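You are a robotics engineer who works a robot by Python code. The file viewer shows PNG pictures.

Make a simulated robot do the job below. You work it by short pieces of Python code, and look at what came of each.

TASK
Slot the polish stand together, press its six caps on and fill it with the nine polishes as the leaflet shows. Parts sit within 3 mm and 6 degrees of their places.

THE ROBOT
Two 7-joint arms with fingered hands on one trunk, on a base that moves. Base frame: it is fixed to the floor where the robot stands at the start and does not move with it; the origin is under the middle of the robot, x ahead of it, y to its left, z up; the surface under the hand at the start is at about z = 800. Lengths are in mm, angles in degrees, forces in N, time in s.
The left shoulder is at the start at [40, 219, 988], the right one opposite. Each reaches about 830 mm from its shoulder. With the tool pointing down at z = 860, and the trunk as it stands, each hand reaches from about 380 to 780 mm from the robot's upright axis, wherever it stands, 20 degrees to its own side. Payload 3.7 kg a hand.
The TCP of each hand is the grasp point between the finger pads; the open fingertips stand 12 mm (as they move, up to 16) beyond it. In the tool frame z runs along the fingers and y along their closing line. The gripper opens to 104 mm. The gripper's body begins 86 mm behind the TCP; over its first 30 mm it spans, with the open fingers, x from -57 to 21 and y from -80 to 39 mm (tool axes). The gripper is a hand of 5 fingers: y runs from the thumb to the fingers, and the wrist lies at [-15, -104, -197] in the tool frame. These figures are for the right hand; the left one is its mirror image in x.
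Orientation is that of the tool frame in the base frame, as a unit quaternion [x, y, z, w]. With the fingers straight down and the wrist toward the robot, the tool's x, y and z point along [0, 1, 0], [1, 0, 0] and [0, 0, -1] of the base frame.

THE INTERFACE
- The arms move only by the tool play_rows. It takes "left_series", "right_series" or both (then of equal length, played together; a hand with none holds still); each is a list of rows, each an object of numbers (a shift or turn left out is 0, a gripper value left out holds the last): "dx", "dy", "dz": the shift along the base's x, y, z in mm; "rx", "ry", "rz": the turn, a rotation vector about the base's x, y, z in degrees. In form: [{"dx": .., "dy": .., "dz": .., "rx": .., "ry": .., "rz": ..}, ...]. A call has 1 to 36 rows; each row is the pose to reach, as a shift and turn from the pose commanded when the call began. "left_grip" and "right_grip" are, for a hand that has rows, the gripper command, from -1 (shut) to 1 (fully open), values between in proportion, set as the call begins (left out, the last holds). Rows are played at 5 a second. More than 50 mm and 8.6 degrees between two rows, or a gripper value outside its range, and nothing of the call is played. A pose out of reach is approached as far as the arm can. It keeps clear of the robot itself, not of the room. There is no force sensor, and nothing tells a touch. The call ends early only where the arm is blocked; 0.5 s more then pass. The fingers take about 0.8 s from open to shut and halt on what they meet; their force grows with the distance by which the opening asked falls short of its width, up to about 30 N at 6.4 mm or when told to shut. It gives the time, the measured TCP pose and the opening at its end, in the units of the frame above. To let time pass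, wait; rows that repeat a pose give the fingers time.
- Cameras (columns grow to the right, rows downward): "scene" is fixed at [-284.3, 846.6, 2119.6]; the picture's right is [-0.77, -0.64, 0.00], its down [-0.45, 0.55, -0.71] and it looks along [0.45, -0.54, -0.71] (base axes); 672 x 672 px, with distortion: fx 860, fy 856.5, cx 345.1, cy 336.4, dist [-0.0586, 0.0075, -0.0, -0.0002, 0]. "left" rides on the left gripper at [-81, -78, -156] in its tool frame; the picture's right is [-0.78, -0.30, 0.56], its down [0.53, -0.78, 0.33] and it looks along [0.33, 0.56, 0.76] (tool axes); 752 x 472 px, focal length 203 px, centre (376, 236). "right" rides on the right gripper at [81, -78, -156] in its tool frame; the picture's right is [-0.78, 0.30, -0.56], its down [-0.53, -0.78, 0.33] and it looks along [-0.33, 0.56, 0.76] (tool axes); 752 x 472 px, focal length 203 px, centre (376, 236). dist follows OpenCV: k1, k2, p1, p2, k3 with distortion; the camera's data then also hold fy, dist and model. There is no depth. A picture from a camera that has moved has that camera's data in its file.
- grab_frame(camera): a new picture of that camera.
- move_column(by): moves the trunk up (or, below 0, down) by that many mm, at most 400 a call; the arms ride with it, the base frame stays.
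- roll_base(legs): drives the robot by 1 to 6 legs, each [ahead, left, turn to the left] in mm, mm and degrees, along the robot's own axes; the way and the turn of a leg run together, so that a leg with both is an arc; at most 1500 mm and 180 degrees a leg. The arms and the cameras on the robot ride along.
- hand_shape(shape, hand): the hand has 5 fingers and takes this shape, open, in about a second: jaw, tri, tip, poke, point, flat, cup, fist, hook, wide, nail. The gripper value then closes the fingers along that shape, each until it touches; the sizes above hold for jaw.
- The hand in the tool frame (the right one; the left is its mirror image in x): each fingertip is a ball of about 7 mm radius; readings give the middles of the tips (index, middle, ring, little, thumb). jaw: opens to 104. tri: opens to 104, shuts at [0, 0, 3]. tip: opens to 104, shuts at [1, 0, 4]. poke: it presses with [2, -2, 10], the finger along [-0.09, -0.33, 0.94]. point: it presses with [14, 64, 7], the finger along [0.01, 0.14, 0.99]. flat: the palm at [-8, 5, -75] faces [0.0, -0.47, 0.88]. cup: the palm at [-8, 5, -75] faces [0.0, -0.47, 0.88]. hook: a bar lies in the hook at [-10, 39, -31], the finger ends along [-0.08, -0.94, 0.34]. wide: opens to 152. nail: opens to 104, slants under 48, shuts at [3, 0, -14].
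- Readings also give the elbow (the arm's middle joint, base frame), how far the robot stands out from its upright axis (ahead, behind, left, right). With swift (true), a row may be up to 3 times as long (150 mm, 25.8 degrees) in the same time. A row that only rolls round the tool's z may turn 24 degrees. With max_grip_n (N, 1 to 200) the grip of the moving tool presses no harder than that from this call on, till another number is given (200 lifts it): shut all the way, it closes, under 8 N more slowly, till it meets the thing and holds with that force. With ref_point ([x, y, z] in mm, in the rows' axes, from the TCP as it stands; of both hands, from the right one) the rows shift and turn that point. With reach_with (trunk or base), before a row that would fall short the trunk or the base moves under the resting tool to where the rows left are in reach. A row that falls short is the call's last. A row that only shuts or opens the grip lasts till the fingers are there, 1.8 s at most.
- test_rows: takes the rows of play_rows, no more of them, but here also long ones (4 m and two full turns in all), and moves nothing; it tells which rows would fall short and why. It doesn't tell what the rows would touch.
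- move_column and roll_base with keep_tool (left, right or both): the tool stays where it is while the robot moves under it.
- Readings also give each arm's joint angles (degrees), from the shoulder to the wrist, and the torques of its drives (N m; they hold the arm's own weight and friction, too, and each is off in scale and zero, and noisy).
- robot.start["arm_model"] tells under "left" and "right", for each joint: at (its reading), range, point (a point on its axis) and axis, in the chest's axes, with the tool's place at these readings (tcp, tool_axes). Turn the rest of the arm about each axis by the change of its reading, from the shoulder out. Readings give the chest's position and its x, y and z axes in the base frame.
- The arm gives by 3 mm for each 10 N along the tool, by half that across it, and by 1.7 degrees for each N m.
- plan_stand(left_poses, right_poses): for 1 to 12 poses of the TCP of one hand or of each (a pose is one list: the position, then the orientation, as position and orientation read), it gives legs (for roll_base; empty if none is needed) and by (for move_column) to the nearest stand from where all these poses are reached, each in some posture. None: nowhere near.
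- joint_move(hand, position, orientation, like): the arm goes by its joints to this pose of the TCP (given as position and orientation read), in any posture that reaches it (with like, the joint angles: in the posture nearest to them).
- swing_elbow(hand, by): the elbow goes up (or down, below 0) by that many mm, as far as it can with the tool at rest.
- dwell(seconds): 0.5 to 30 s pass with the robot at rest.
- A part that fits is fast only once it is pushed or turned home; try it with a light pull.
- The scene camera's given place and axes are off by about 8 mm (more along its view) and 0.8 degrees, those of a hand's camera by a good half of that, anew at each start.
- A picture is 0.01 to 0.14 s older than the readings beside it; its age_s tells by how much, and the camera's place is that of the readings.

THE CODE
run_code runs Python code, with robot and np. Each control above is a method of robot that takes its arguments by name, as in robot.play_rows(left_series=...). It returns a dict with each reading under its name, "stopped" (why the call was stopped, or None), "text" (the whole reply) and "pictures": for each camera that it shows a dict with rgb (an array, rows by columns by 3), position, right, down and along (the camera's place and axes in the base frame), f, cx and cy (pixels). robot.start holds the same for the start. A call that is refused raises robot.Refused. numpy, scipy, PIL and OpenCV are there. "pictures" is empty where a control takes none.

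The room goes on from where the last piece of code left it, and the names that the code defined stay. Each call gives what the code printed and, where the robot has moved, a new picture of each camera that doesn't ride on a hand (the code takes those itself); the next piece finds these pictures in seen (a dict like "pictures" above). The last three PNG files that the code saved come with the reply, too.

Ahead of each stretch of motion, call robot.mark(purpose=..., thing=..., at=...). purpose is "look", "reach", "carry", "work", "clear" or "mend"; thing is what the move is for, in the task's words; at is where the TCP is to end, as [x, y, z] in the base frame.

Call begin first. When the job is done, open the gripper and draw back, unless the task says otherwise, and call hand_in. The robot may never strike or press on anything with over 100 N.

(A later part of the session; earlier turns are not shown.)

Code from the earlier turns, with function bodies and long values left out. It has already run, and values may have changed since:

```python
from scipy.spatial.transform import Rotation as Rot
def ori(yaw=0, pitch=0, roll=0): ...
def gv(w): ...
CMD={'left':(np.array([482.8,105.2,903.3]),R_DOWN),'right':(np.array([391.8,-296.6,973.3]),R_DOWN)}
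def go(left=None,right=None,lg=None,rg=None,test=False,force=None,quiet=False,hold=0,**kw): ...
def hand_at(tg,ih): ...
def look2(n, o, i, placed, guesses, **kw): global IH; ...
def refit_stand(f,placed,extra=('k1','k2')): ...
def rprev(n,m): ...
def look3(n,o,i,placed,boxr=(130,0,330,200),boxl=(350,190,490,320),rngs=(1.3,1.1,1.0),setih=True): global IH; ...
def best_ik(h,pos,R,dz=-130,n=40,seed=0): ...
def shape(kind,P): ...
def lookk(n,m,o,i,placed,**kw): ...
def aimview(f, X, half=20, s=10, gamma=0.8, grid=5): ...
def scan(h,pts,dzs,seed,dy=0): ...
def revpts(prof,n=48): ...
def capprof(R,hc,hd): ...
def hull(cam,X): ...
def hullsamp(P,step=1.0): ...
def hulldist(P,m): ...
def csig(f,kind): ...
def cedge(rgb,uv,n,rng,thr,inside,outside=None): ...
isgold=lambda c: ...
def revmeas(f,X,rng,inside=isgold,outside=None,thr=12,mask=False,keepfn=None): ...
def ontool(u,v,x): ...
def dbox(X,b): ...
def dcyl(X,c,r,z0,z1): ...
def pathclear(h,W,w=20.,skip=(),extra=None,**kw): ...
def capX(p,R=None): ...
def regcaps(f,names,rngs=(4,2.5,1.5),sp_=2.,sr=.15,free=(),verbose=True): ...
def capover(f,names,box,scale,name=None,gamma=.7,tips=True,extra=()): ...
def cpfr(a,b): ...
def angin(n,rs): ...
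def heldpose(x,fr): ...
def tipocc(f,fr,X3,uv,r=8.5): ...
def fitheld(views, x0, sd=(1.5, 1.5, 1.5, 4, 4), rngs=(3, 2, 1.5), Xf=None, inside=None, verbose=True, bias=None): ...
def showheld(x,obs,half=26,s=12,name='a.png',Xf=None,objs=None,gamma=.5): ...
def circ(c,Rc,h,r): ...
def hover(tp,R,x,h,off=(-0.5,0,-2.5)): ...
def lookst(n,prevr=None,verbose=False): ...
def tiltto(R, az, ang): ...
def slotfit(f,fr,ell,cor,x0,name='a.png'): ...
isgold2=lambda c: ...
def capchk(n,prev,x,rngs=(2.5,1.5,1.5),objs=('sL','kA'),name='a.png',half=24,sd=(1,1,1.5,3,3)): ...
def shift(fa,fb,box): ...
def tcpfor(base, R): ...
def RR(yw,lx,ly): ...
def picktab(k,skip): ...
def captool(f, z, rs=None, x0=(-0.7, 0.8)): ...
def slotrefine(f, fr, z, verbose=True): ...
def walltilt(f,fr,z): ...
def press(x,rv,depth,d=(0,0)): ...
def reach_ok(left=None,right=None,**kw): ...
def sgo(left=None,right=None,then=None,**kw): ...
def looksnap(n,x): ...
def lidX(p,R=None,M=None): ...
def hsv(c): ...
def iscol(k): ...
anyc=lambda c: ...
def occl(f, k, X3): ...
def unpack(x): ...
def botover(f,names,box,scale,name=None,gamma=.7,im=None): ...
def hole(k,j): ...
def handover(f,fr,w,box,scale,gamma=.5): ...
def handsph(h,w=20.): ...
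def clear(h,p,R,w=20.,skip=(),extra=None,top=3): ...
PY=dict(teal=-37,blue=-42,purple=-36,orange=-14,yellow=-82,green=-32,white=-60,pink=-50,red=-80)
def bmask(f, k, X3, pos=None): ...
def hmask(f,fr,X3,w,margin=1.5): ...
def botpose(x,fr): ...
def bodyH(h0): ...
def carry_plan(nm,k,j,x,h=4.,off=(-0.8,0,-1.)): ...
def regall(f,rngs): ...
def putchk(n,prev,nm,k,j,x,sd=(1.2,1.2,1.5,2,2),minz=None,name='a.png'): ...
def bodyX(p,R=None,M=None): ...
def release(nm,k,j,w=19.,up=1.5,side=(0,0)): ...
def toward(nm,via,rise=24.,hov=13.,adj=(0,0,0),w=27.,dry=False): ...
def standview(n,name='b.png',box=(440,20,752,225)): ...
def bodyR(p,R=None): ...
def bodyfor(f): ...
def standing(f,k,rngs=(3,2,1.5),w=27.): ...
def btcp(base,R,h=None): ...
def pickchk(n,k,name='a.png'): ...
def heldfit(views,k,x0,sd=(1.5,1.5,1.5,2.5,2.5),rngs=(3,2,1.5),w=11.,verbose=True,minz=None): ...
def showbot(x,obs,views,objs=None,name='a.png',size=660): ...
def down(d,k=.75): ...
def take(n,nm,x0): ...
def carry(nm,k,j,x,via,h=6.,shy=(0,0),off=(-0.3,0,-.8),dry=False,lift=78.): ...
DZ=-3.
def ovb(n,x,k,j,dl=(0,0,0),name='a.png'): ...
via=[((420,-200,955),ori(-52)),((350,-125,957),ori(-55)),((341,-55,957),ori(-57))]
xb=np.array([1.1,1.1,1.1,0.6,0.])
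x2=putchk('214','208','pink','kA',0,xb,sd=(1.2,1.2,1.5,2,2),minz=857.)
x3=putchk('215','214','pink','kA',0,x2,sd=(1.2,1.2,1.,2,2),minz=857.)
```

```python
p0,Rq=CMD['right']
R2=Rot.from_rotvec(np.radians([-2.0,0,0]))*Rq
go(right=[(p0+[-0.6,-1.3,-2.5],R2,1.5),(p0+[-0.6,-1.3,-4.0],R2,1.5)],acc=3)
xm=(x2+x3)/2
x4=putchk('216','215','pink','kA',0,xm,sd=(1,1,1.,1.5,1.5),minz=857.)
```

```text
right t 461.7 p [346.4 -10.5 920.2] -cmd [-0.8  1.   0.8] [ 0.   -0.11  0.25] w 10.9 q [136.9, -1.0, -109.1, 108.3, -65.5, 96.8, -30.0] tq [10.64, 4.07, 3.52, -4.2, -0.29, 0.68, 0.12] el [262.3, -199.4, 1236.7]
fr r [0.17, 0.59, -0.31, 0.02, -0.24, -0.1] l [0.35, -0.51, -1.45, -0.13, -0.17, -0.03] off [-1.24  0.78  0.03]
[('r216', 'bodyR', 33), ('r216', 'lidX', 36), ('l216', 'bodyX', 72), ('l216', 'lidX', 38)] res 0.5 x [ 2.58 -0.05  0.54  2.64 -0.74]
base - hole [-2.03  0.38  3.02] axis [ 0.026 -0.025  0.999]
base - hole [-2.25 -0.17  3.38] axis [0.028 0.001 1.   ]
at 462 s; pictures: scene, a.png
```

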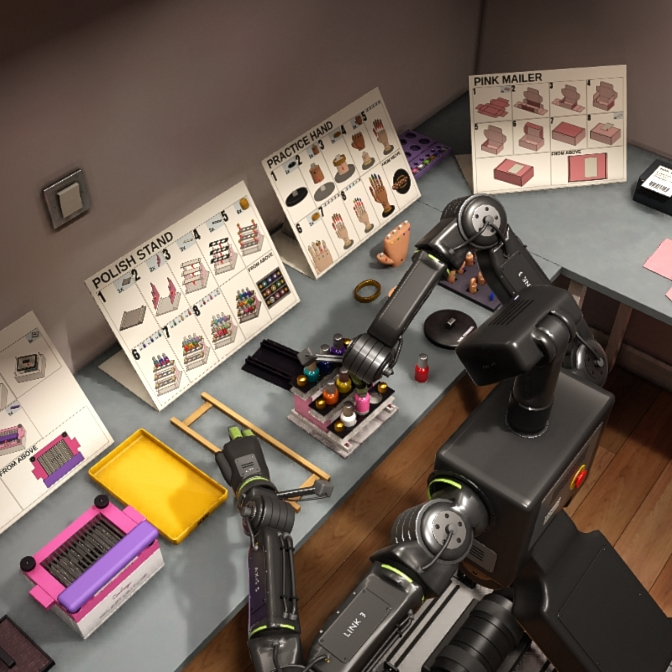

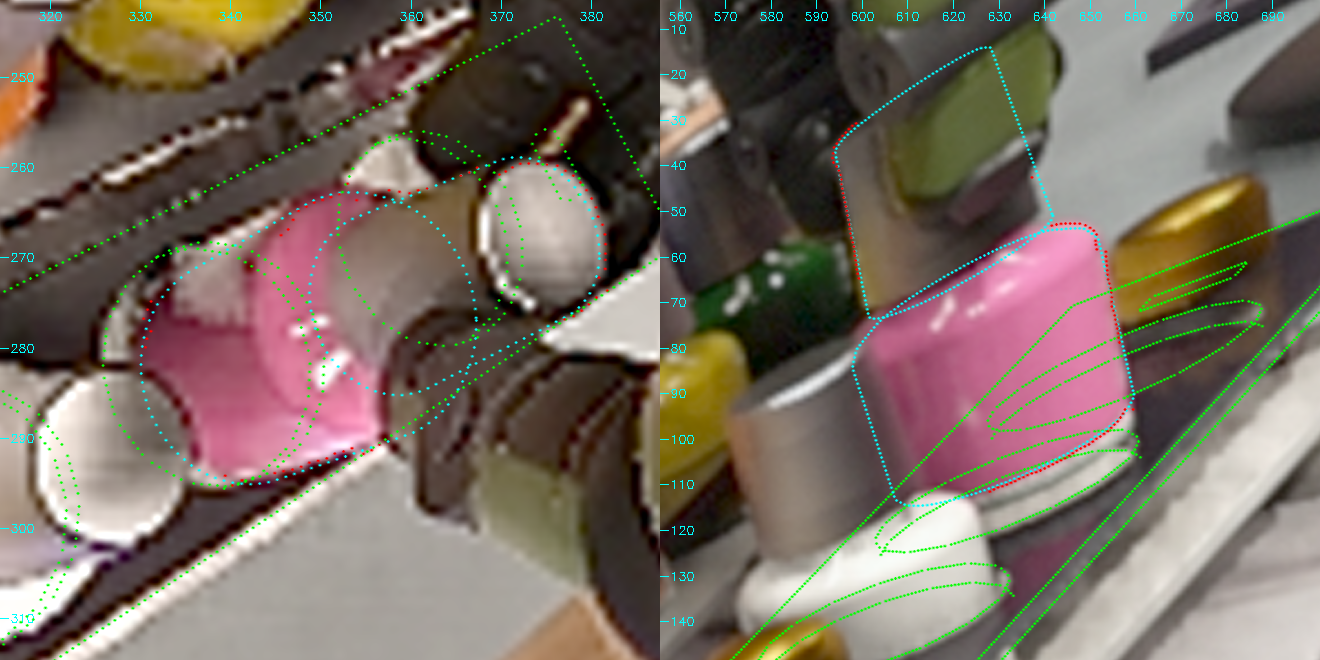

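```python
p0,Rq=CMD['right']
go(right=[(p0+[1.4,0.1,-1.0],Rq,1.)],acc=3)
x5=putchk('217','216','pink','kA',0,x4,sd=(1,1,1.,1.5,1.5),minz=857.)
```

```text
right t 462.6 p [348.7 -10.6 917.6] -cmd [ 0.1  0.8 -0.8] [ 0.   -0.11  0.14] w 10.9 q [136.6, -1.1, -109.4, 108.0, -65.9, 96.7, -30.2] tq [10.67, 3.8, 3.9, -3.95, -0.3, 0.63, 0.14] el [262.5, -194.8, 1232.6]
fr r [0.58, 0.33, 0.45, 0.18, -0.31, -0.03] l [0.34, -0.43, -1.58, -0.14, -0.2, -0.04] off [ 0.08  0.93 -0.65]
[('r217', 'bodyR', 31), ('r217', 'lidX', 37), ('l217', 'bodyX', 64), ('l217', 'lidX', 37)] res 0.5 x [ 2.53 -0.02  0.59  2.97 -0.48]
base - hole [0.47 0.16 1.7 ] axis [ 0.028 -0.     1.   ]
base - hole [0.5  0.55 1.65] axis [ 0.027 -0.008  1.   ]
at 463 s; pictures: scene, a.png
```

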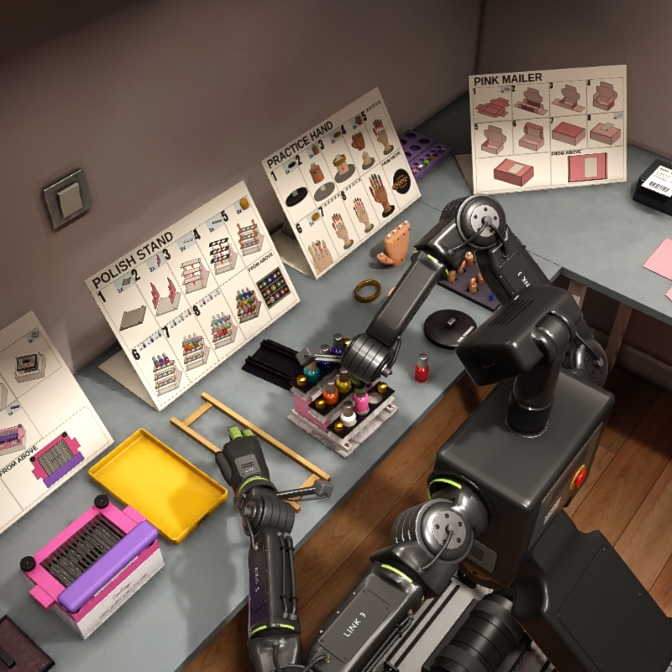

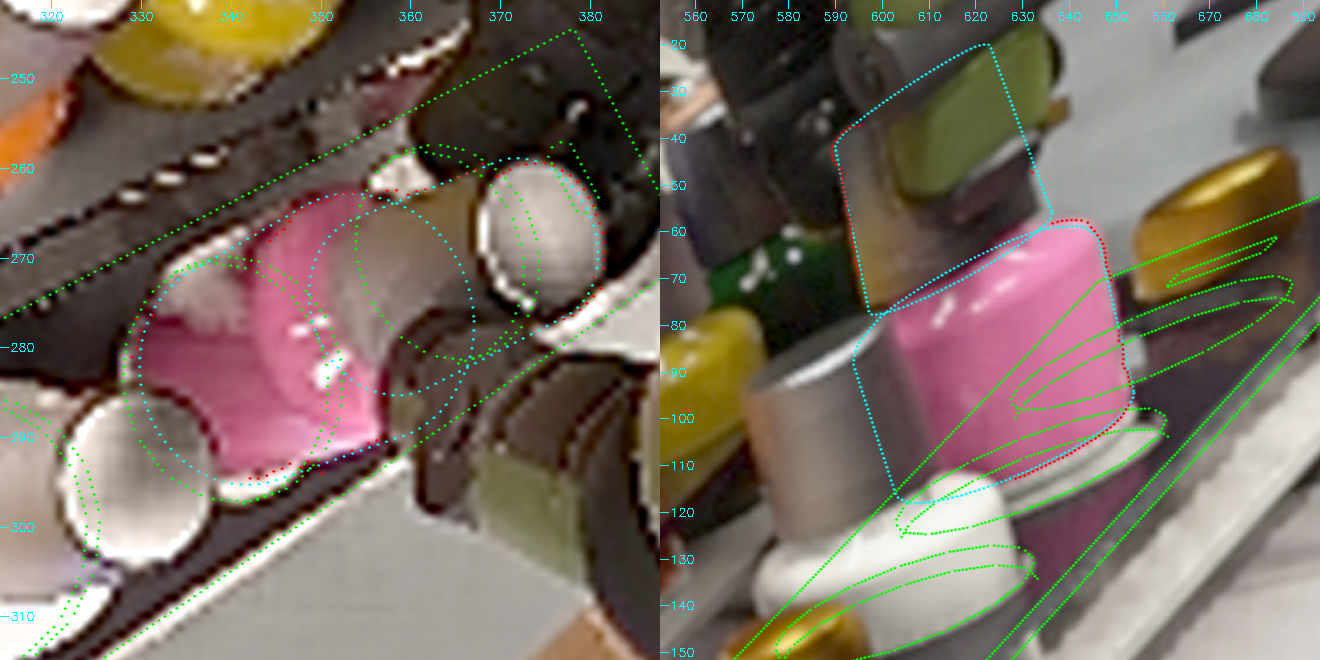

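```python
p0,Rq=CMD['right']
go(right=[(p0+[-0.1,-0.1,-6.5],Rq,2.5)],acc=3)
lookst('218','217'); ovb('218',x5,'kA',0)
```

```text
right t 463.4 p [347.8 -11.5 914.1] -cmd [-0.7  0.   2.2] [ 0.11 -0.08  0.25] w 10.9 q [136.1, -1.3, -109.7, 108.5, -66.3, 96.2, -29.4] tq [9.9, 3.02, 3.71, -3.74, -0.27, 0.63, 0.14] el [262.8, -192.0, 1231.0]
fr r [-0.62, 0.76, 0.45, 0.19, -0.33, -0.16] l [0.19, -0.49, -1.03, -0.08, -0.17, -0.03] off [-0.73  0.87  0.67]
base-hole [-0.38  0.32 -3.53]
at 463 s; pictures: scene, a.png
```

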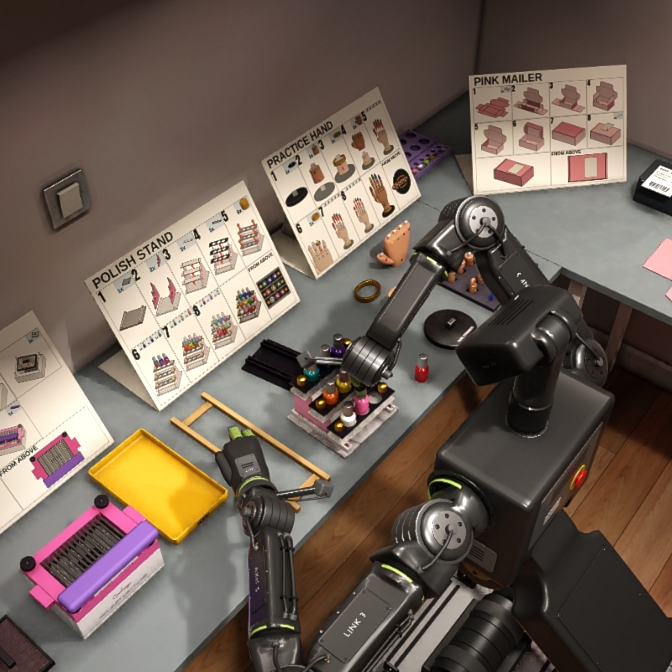

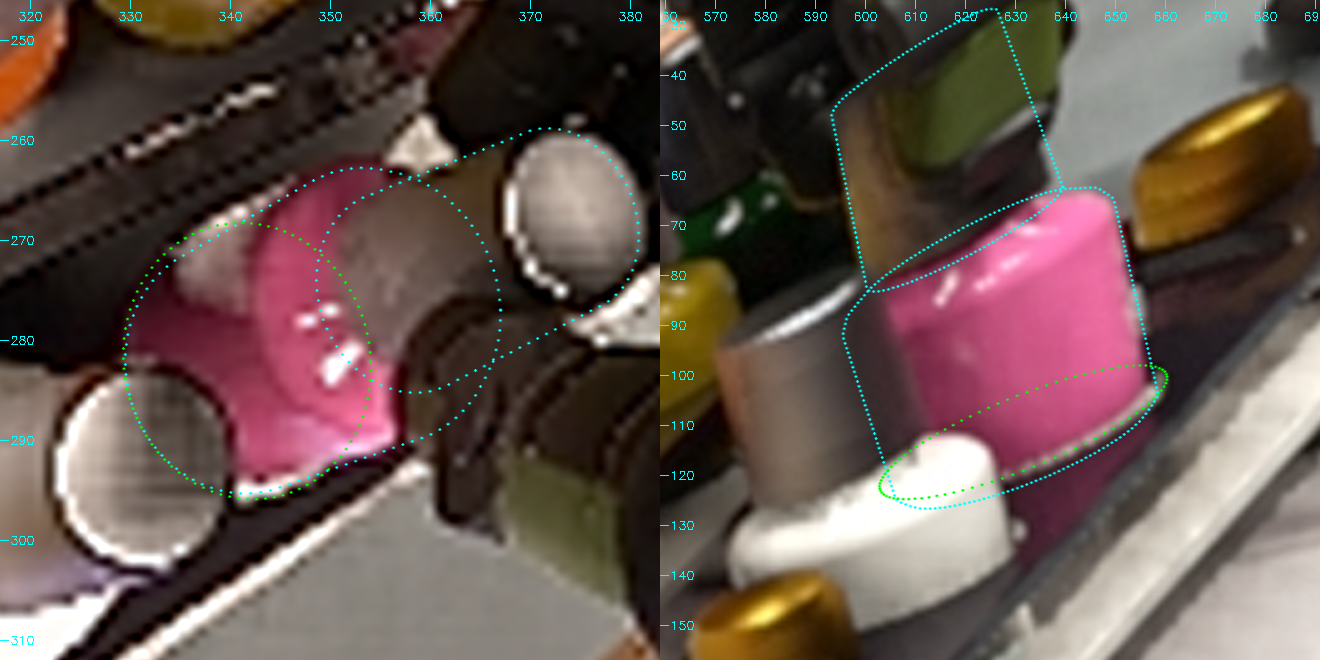

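```python
p0,Rq=CMD['right']
go(right=[(p0+[-0.2,0.0,-8],Rq,4),(p0+[-0.4,0.1,-15.0],Rq,4)],acc=3)
lookst('219','218'); ovb('219',x5,'kA',0)
for w in (12,16,19,23): print(w,clear('right',*CMD['right'],w,top=3))
```

```text
right t 464.6 p [347.8 -11.  898.4] -cmd [-0.3  0.4  1.5] [ 0.   -0.11  0.14] w 10.9 q [132.7, -1.4, -109.1, 109.3, -68.7, 96.8, -26.9] tq [10.24, 2.63, 3.81, -4.05, -0.17, 0.73, 0.09] el [276.9, -191.3, 1217.1]
fr r [-0.64, 0.74, -0.58, -0.15, -0.21, 0.07] l [0.41, -0.48, -1.78, -0.16, -0.24, -0.07] off [-0.6  0.8  0.5]
base-hole [ -0.67   0.21 -18.71]
12 [(6.8, 'kB', [8, 13, 4]), (7.6, 'yellow', [9, 22, -9]), (8.3, 'white', [0, -22, -12])]
16 [(5.9, 'kB', [8, 15, 4]), (7.5, 'yellow', [9, 24, -9]), (7.6, 'white', [0, -24, -12])]
19 [(5.2, 'kB', [8, 17, 4]), (6.6, 'green', [10, 34, -33]), (7.1, 'white', [0, -26, -12])]
23 [(4.4, 'kB', [8, 19, 4]), (5.2, 'green', [10, 35, -33]), (6.7, 'white', [0, -28, -12])]
at 465 s; pictures: scene, a.png
```

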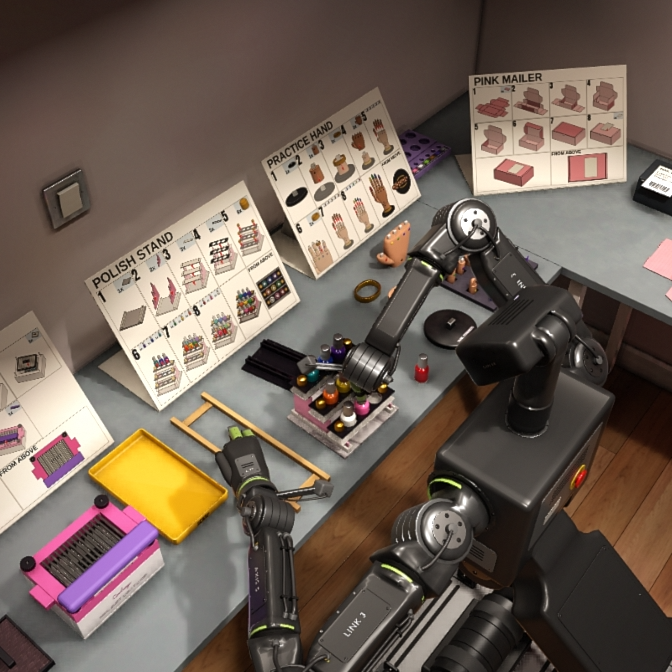

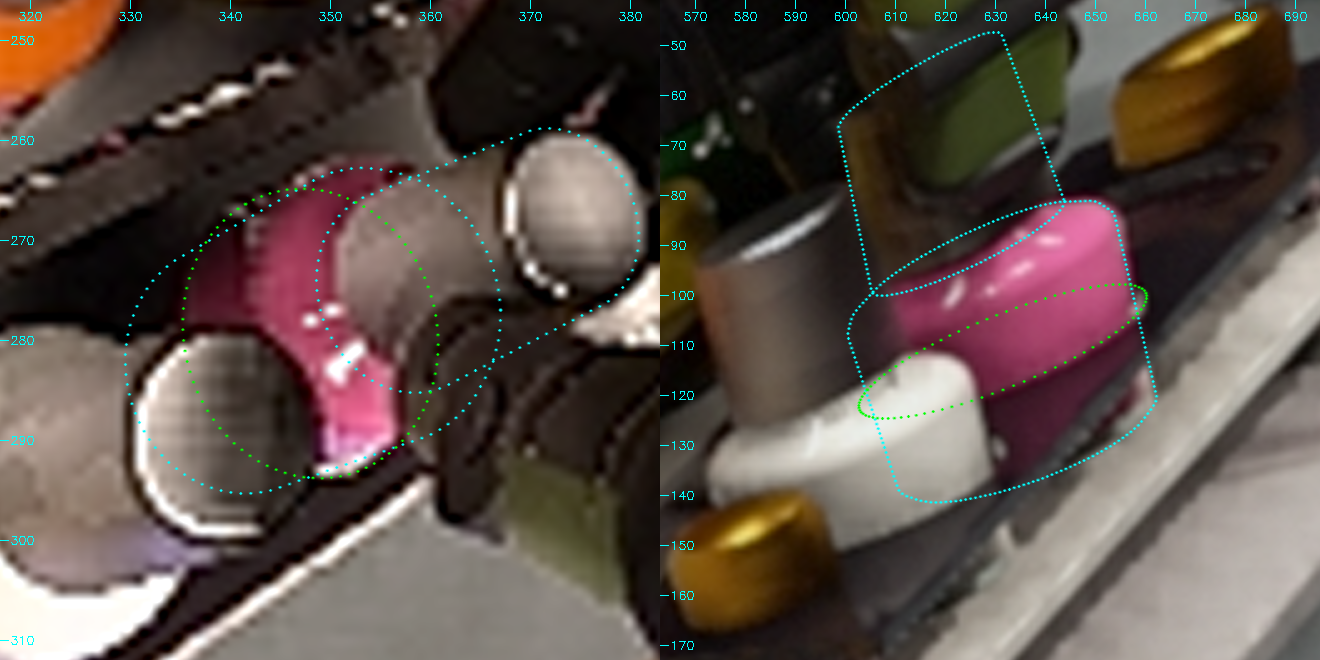

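```python
release('pink','kA',0,w=19,up=-0.2)
for yw in (-60,-68,-80):
    PY['red']=yw
    via=[((343,-50,948),ori(-57+(yw+57)*.25)),((335,-140,942),ori(-57+(yw+57)*.8))]
    print(yw,toward('red',via,rise=30.,adj=(0,-1.0,DZ),hov=16.,w=26.,dry=True))
```

```text
right t 466.1 p [347.8 -11.  898.3] -cmd [-0.3  0.4  1.6] [ 0.   -0.11  0.25] w 18.3 q [132.8, -1.4, -109.2, 109.3, -68.7, 96.8, -26.9] tq [10.55, 3.36, 3.69, -3.93, -0.28, 0.69, 0.12] el [276.9, -191.3, 1217.1]
2pin 8pin 10gre 13gre 29gre 55s5 63red 50red 37red 19red 9red 4red 3red 2red
14 rows every row is in reach
-60 True
2pin 8pin 10gre 14gre 30gre 56s5 62red 50red 37red 19red 9red 4red 3red 2red
14 rows every row is in reach
-68 True
2pin 8pin 10gre 14gre 31gre 56gre 62red 50red 37red 19red 9red 4red 3red 2red
14 rows every row is in reach
-80 True
at 466 s; pictures: scene
```

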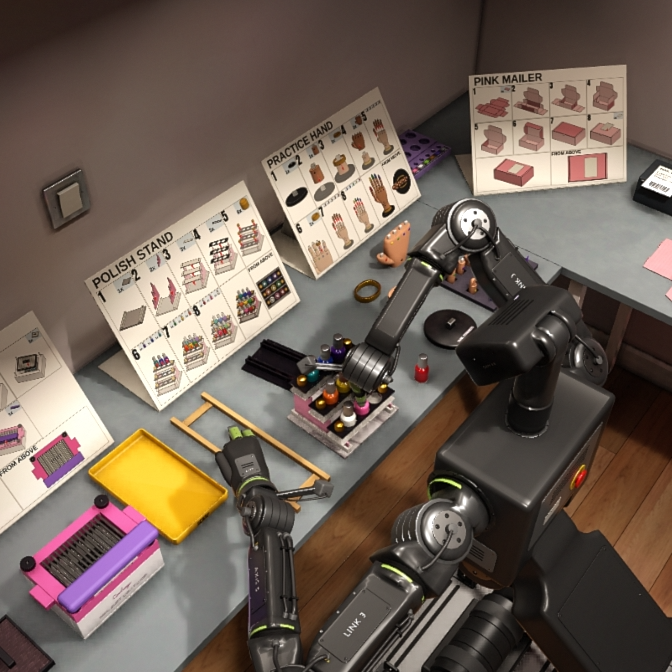

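```python
PY['red']=-66
via=[((343,-50,948),ori(-59)),((335,-140,942),ori(-64))]
W,th=toward('red',via,rise=30.,adj=(0,-1.0,DZ),hov=16.,w=26.)
p0,Rq=CMD['right']
W=[(p0+[-0.3,0.2,6],Rq,6),(p0+[-1.5,0,30],Rq,14)]+W[1:]
pathclear('right',W,w=24)
sgo(right=W,then=th,rg=gv(24.5))
d=pickchk('220','red'); standview('220')
```

```text
2pin 8pin 10gre 13gre 30gre 56s5 62red 50red 37red 19red 9red 4red 3red 2red
2pin 5pin 12gre 12gre 23gre 49s5 66kB 54red 42red 24red 12red 5red
14 rows every row is in reach
right t 469.0 p [ 331.  -187.9  877.4] -cmd [ 0.3 -0.2 -0.2] [ 0.11  0.02 -0.1 ] w 22.7 q [136.2, 29.2, -120.6, 134.9, -77.7, 95.1, -23.0] tq [9.05, -2.17, 4.12, -2.48, -0.29, 0.62, 0.11] el [243.9, -360.6, 1206.5]
red seen at [ 331.1 -187.2] vs [ 330.6 -187.3] [68, 41] grip point in tool [ 0.6  0.6 16.3] move [  0.9   0.3 -12.8]
at 469 s; pictures: scene, a.png, b.png
```

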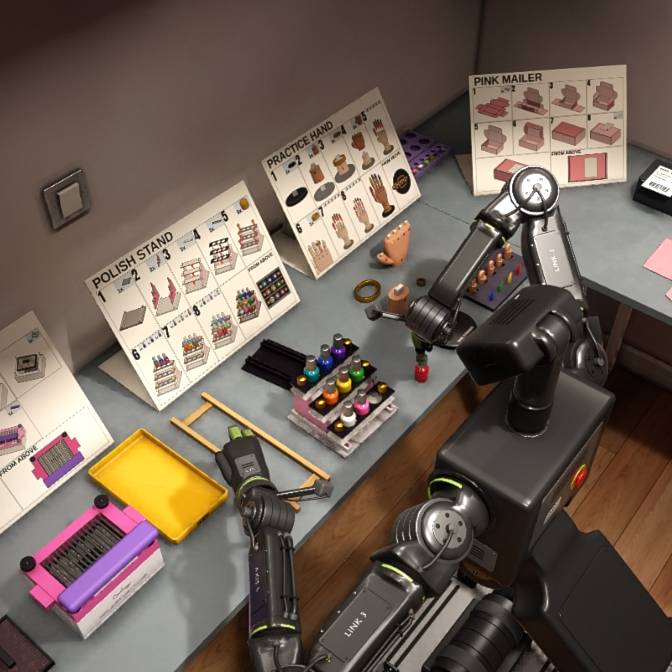

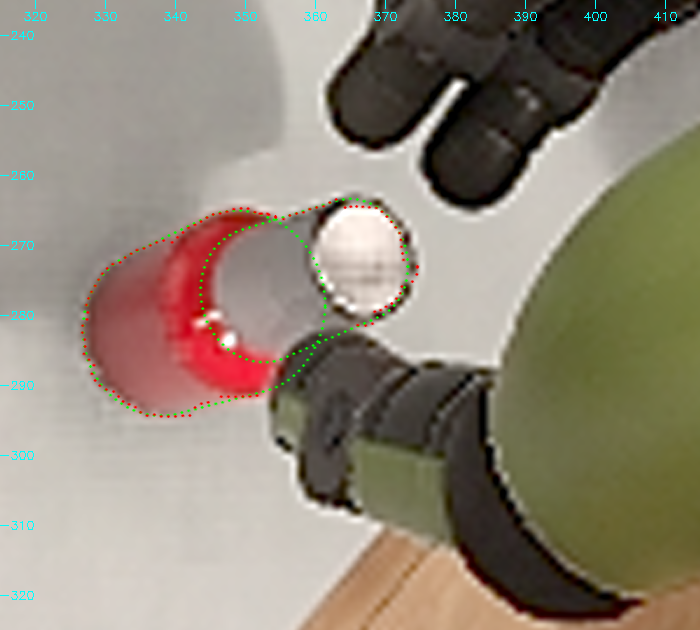

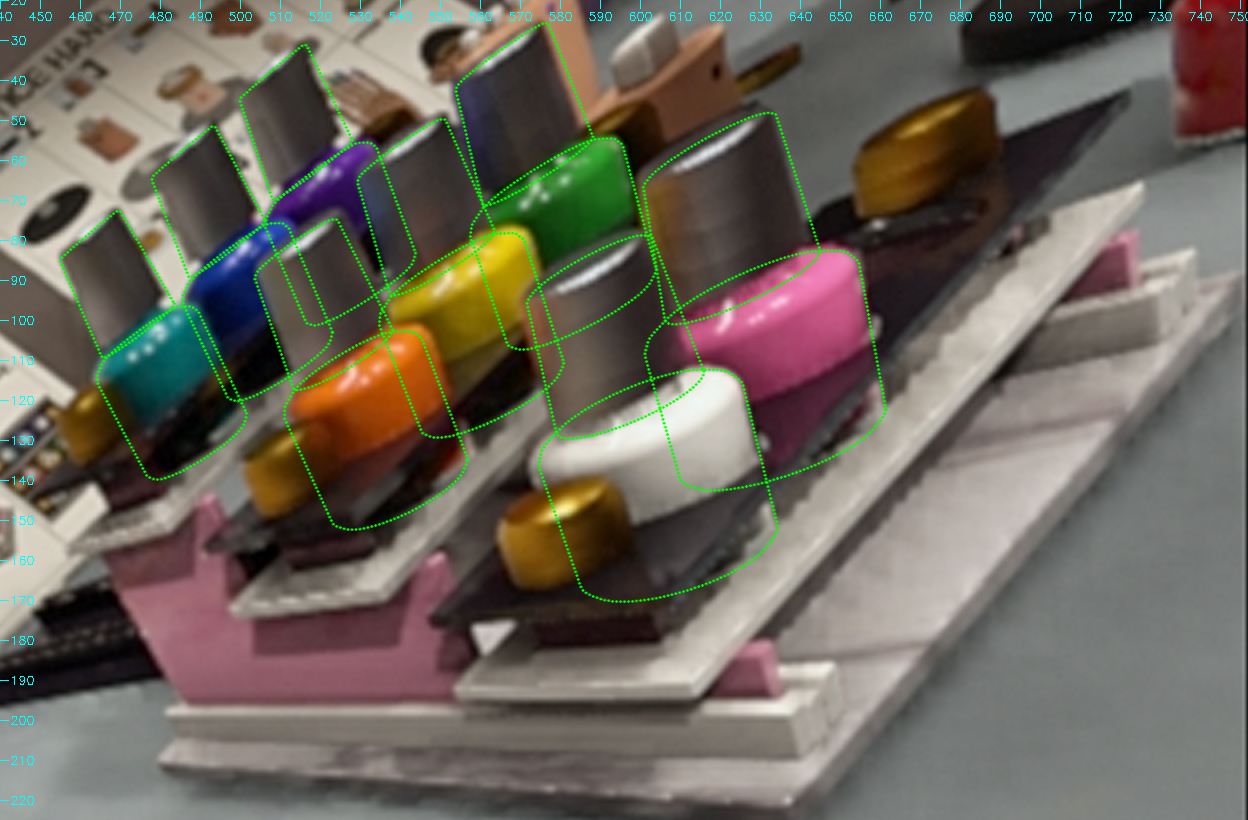

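```python
p0,Rq=CMD['right']
go(right=[(p0+[0.4,0.0,-4],Rq,4),(p0+[0.4,0.0,-15.9],Rq,5)],acc=3)
d=pickchk('221','red')
```

```text
right t 470.2 p [ 331.3 -188.1  862.5] -cmd [ 0.2 -0.4  0.8] [-0.02  0.11 -0.1 ] w 22.7 q [134.0, 28.5, -121.8, 135.4, -80.1, 94.0, -21.2] tq [9.74, -1.99, 3.9, -2.76, -0.21, 0.67, 0.05] el [251.5, -357.5, 1198.9]
red seen at [ 330.7 -186.3] vs [ 330.6 -187.3] [65, 51] grip point in tool [ 0.2 -0.4 -0.6] move [0.1 1.  4.1]
at 470 s; pictures: scene, a.png
```

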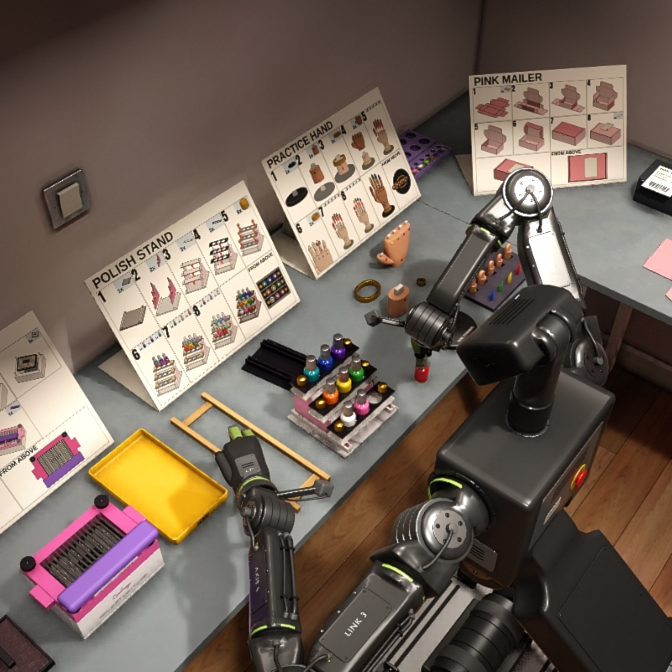

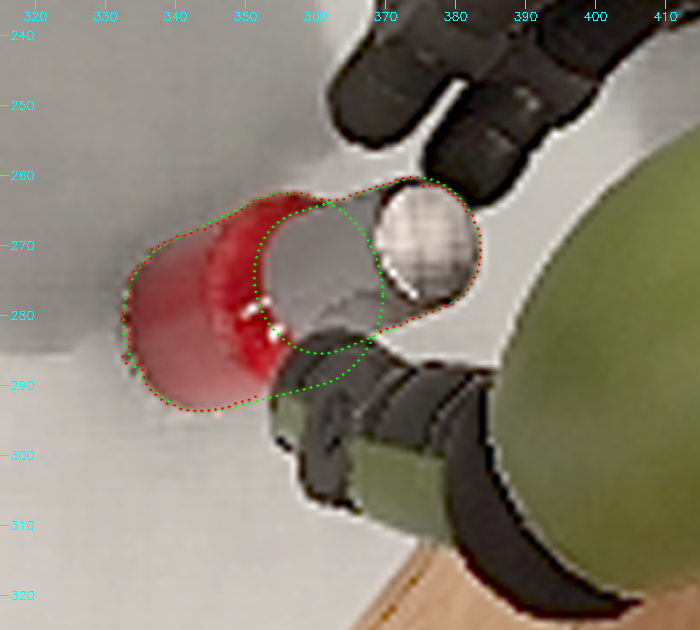

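```python
xb=take('222','red',[-0.3,0.2,0.6,0,0])
via=[((335,-140,953),ori(-63)),((340,-90,958),ori(-59))]
print(carry('red','kA',-1,xb,via,h=6,shy=(0,0.3),dry=True))
```

```text
right t 471.9 p [ 331.3 -188.   862.9] -cmd [ 0.2 -0.3  1.2] [-0.02  0.11 -0.1 ] w 9.0 q [134.0, 28.5, -121.8, 135.4, -80.1, 94.0, -21.2] tq [9.27, -2.15, 3.4, -2.96, -0.16, 0.68, 0.04] el [251.5, -357.5, 1198.9]
  tips [[9.0, 9.2, 3.9], [-9.6, 11.9, 4.1], [-25.1, -7.3, -61.6], [-35.7, -6.6, -68.3], [-0.2, -14.2, 3.3]]
[('r222', 'lidX', 33)] res 0.28 x [-1.68 -0.45  0.71 -0.78  0.45]
69pur 73pur 82kB 85dis 85kA 63kB 30s6 18s6 14s6 8s6 5s6 2kA
14 rows every row is in reach
True
at 472 s; pictures: scene, c.png
```

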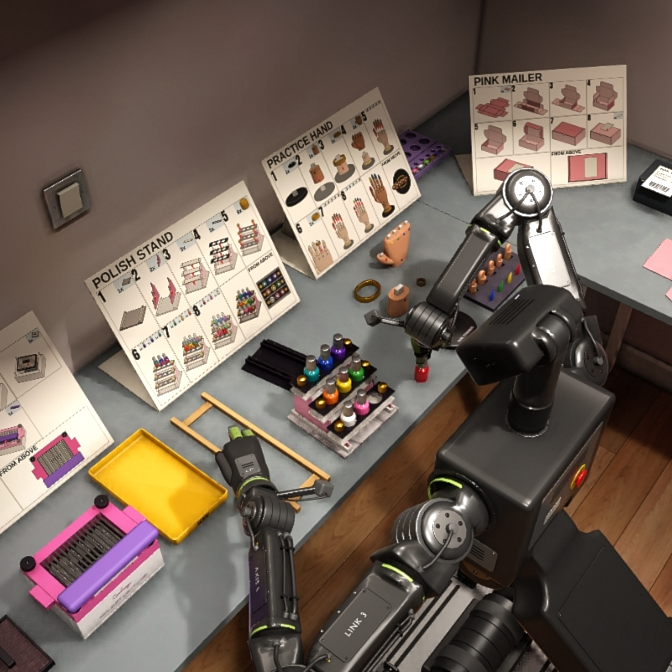

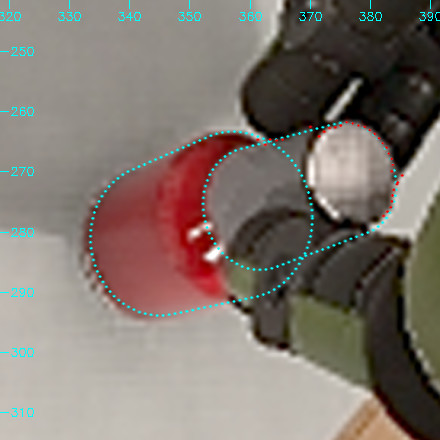

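```python
xb=np.array([-1.0,-0.1,0.6,0.,0.3])
carry('red','kA',-1,xb,via,h=6,shy=(0,0.3))
x2=putchk('223','214','red','kA',-1,xb,sd=(1.2,1.2,1.5,2,2),minz=857.)
ovb('223',xb,'kA',-1,name='b.png')
```

```text
69pur 73pur 82kB 85dis 85kA 64kB 31s6 18s6 14s6 7s6 4s6 1kA
14 rows every row is in reach
right t 474.8 p [348.  -47.1 924.7] -cmd [ 0.  -0.6  1.8] [ 0.    0.   -0.12] w 8.4 q [137.1, 7.2, -109.1, 114.8, -67.6, 96.4, -29.8] tq [10.39, 3.02, 4.26, -4.12, -0.34, 0.66, 0.05] el [257.6, -239.1, 1234.8]
fr r [-1.64, -0.66, -0.01, 0.45, -0.24, -0.05] l [0.49, -0.5, -1.47, -0.13, -0.15, -0.05] off [-1.5  -0.63  0.22]
[('r223', 'bodyR', 44), ('r223', 'lidX', 30), ('l223', 'bodyX', 86)] res 0.35 x [-0.88 -0.69  0.18  1.33  1.37]
base - hole [-0.92  0.15  7.02] axis [-0.009 -0.011  1.   ]
base - hole [-0.96  2.48  7.48] axis [-0.012 -0.04   0.999]
base-hole [-0.92  0.15  7.02]
at 475 s; pictures: scene, a.png, b.png
```

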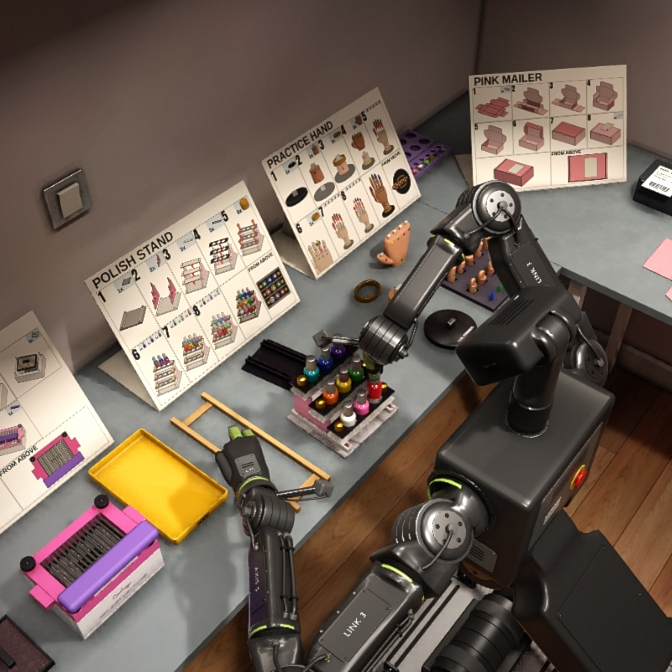

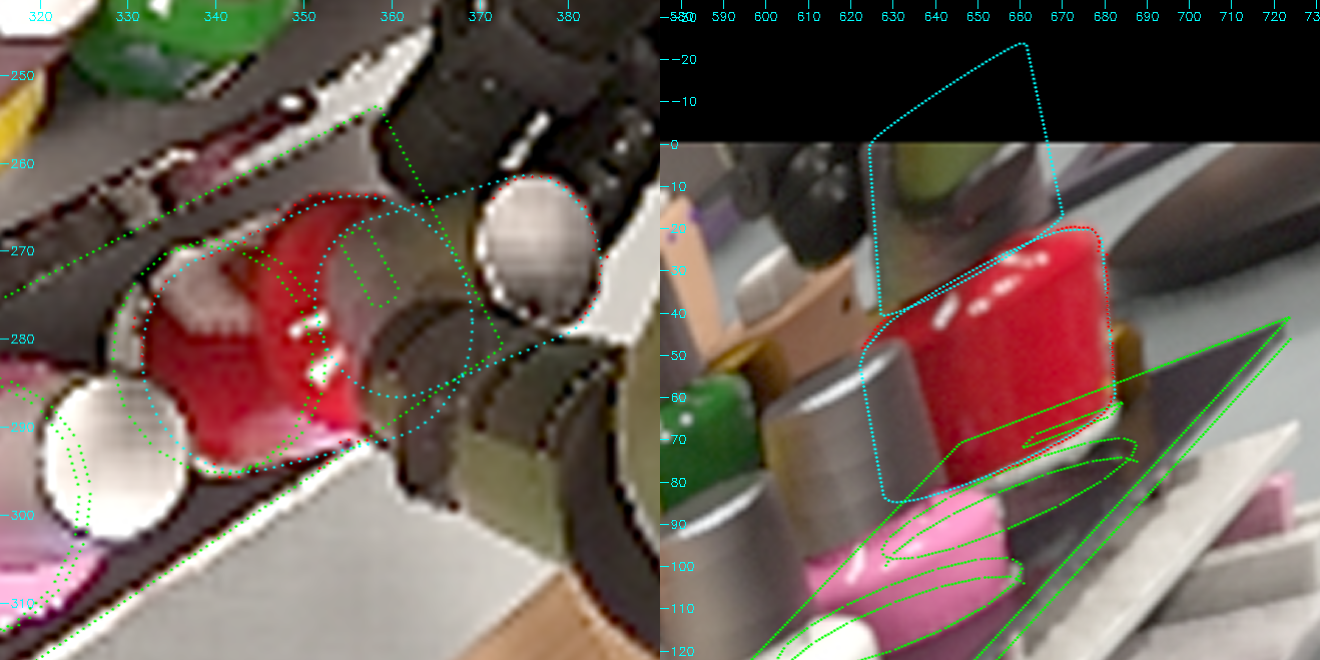

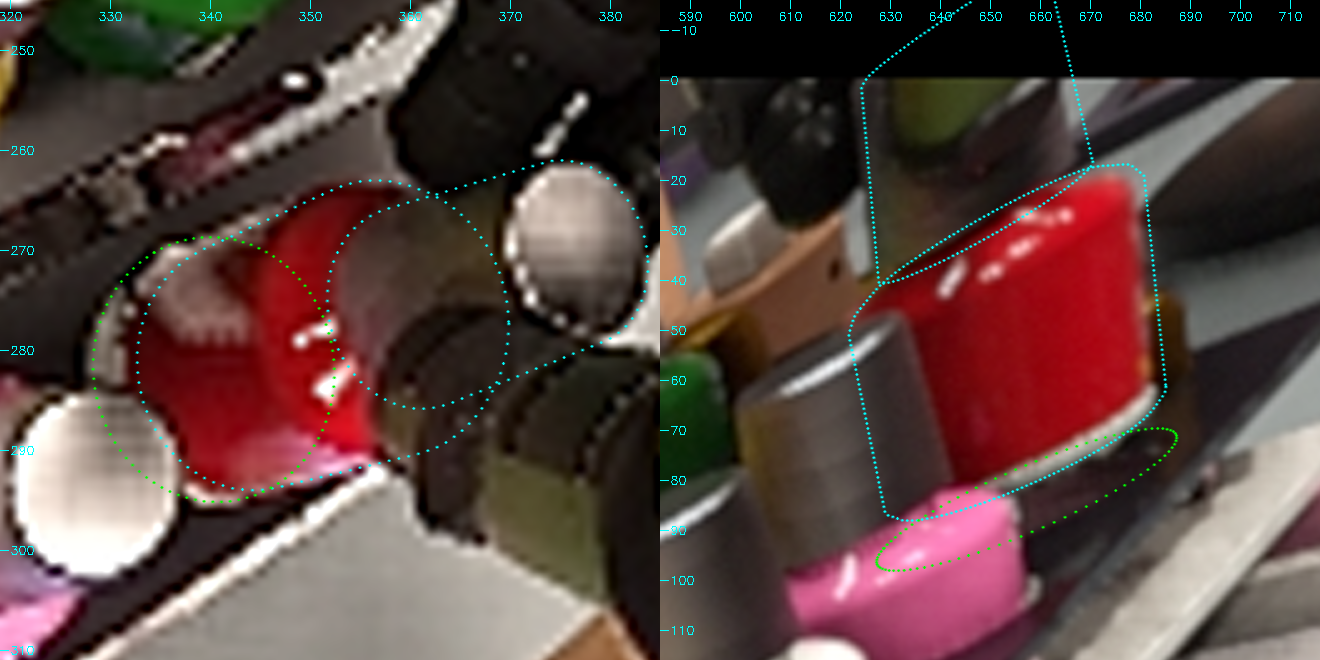

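```python
p0,Rq=CMD['right']
go(right=[(p0+[0.3,-0.9,-2.5],Rq,2.5),(p0+[0.3,-1.0,-4.5],Rq,2)],acc=3)
xm=(xb+x2)/2
x3=putchk('224','223','red','kA',-1,xm,sd=(1,1,1.,1.5,1.5),minz=857.)
```

```text
right t 475.9 p [347.3 -48.3 919.5] -cmd [-1.  -0.8  1.1] [ 0.14 -0.08 -0.01] w 8.3 q [136.5, 7.0, -109.4, 115.2, -68.2, 95.9, -29.3] tq [10.58, 2.49, 3.68, -3.87, -0.37, 0.64, 0.12] el [262.3, -238.4, 1237.6]
fr r [-0.62, -0.02, 0.38, 0.44, -0.24, -0.04] l [0.34, -0.52, -1.62, -0.14, -0.19, -0.05] off [-1.1   0.37 -0.06]
[('r224', 'bodyR', 36), ('r224', 'lidX', 34), ('l224', 'bodyX', 78), ('l224', 'lidX', 38)] res 0.35 x [-0.14 -0.46  0.35  2.14 -0.61]
base - hole [-0.17  1.38  2.47] axis [-0.012 -0.027  1.   ]
base - hole [-1.63  2.35  2.55] axis [ 0.023 -0.035  0.999]
at 476 s; pictures: scene, a.png
```

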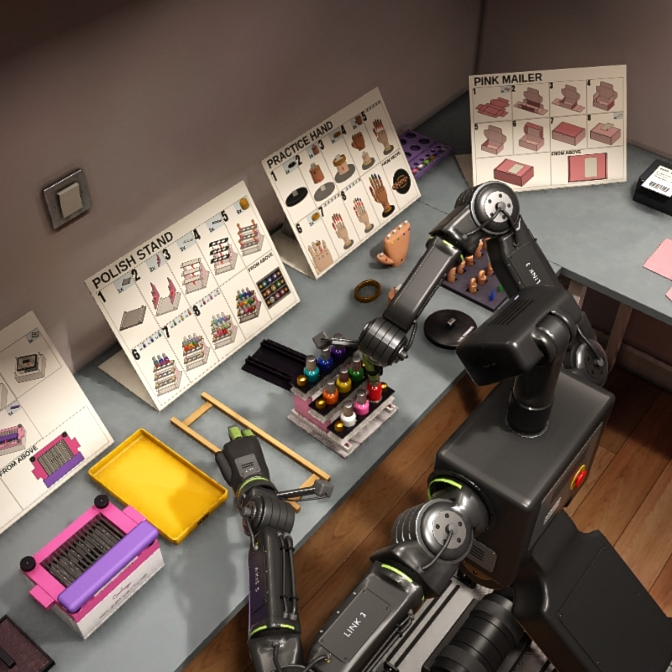

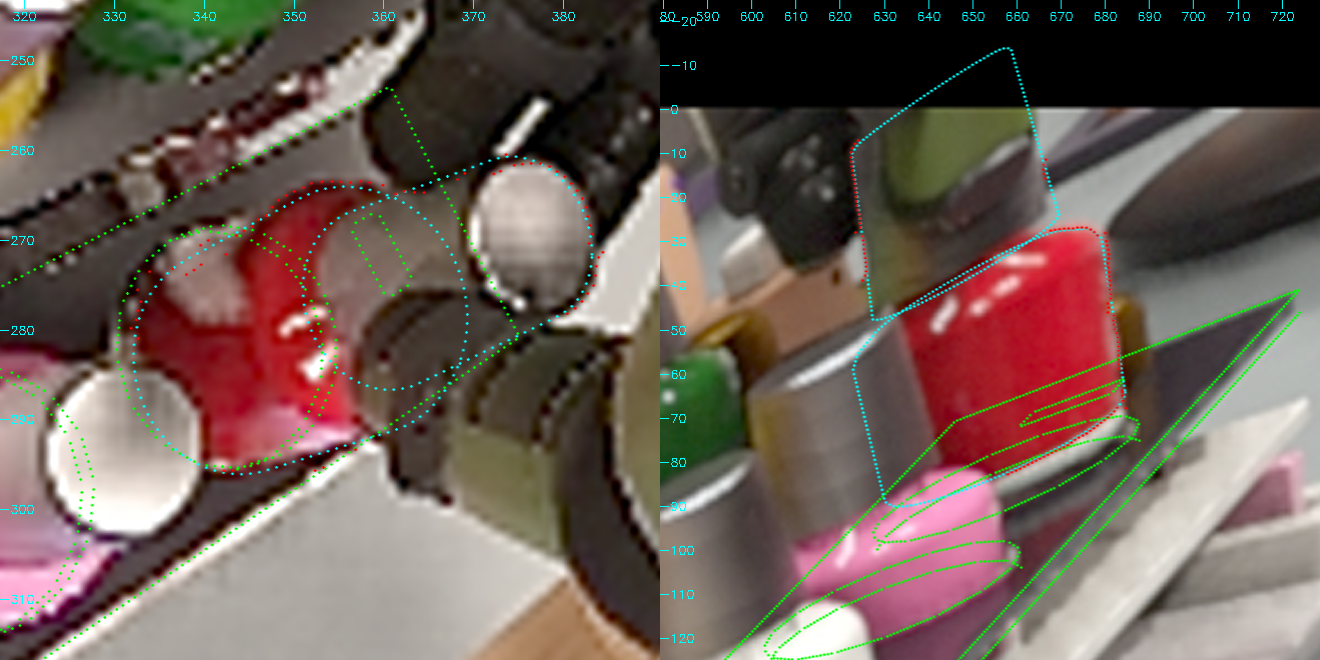

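```python
p0,Rq=CMD['right']
go(right=[(p0+[0.2,-1.1,-0.6],Rq,1.),(p0+[0.2,-1.1,-6.8],Rq,2.3)],acc=3)
xm2=(xm*2+x3)/3
lookst('225','224'); ovb('225',xm2,'kA',-1)
```

```text
right t 477.3 p [348.4 -47.7 912.6] -cmd [-0.1  0.9  1. ] [ 0.03 -0.11 -0.23] w 7.7 q [135.9, 6.8, -109.9, 115.7, -68.8, 95.3, -28.5] tq [10.39, 2.48, 3.5, -3.73, -0.47, 0.62, 0.15] el [265.9, -239.1, 1231.7]
fr r [-1.32, -0.86, 1.09, 0.53, -0.2, -0.15] l [0.46, -0.5, -1.68, -0.14, -0.21, -0.07] off [-1.27  0.93  0.69]
base-hole [-0.66  1.22 -3.56]
at 477 s; pictures: scene, a.png
```

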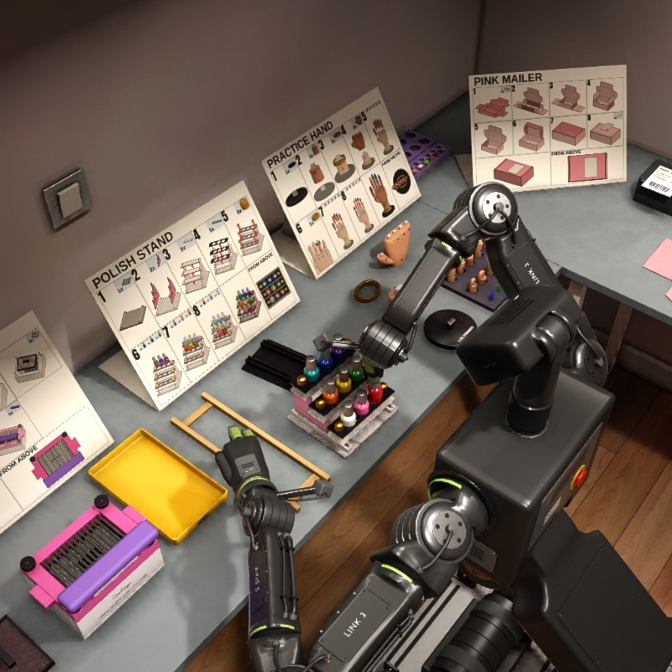

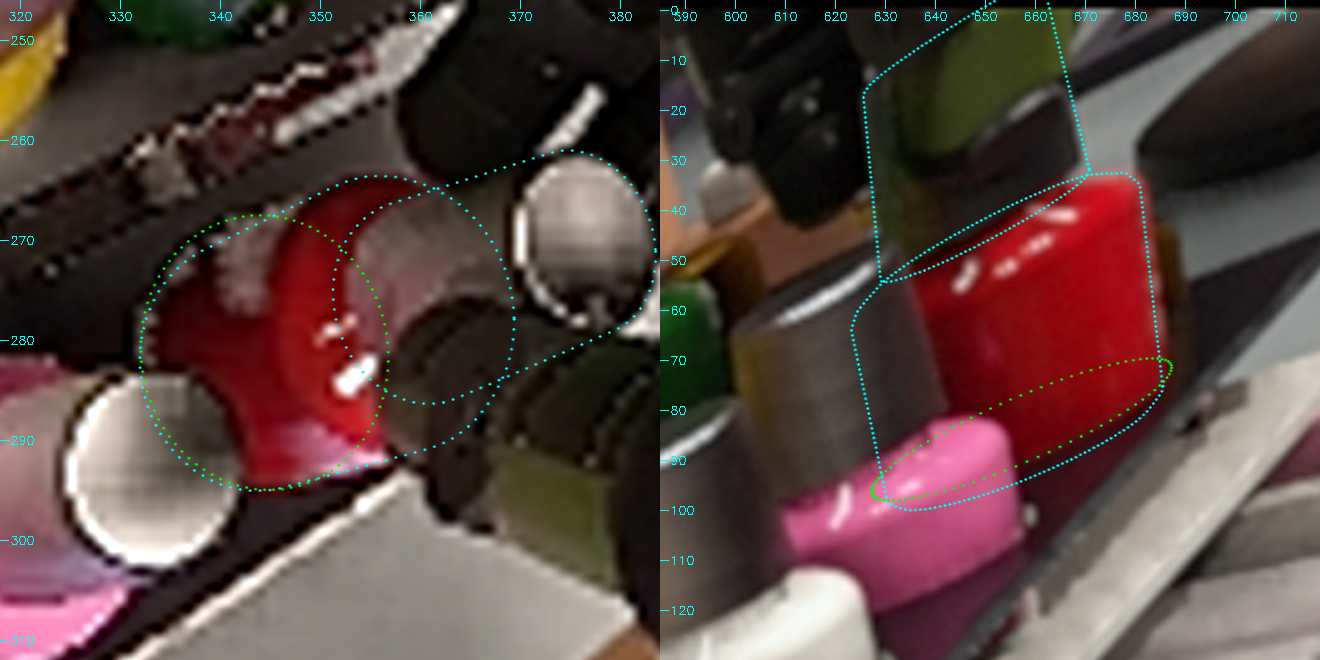

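```python
p0,Rq=CMD['right']
go(right=[(p0+[0.3,0.3,-8],Rq,4),(p0+[0.4,0.6,-15.0],Rq,4)],acc=3)
lookst('226','225'); ovb('226',xm2,'kA',-1)
for w in (12,16,19,23): print(w,clear('right',*CMD['right'],w,top=3))
```

```text
right t 478.4 p [350.2 -48.2 898.2] -cmd [ 1.3 -0.2  1.6] [ 0.03 -0.11 -0.23] w 7.7 q [134.4, 6.1, -111.0, 116.4, -70.4, 94.0, -26.9] tq [10.05, 1.98, 3.87, -3.37, -0.18, 0.62, 0.09] el [269.7, -235.4, 1225.0]
fr r [-0.98, -1.49, -0.56, 0.39, -0.24, -0.16] l [0.4, -0.73, -1.4, -0.11, -0.14, -0.04] off [-0.63 -0.12  0.58]
base-hole [  0.47   0.67 -18.68]
12 [(4.6, 'kB', [8, 13, 4]), (4.9, 'green', [9, 22, -9]), (6.5, 'pink', [0, -22, -12])]
16 [(3.7, 'kB', [8, 15, 4]), (4.8, 'green', [9, 24, -9]), (5.8, 'pink', [0, -24, -12])]
19 [(3.1, 'kB', [8, 17, 4]), (4.8, 'green', [9, 26, -9]), (5.3, 'pink', [0, -26, -12])]
23 [(2.3, 'kB', [8, 19, 4]), (4.6, 'pink', [0, -25, -7]), (4.9, 'green', [9, 28, -9])]
at 478 s; pictures: scene, a.png
```

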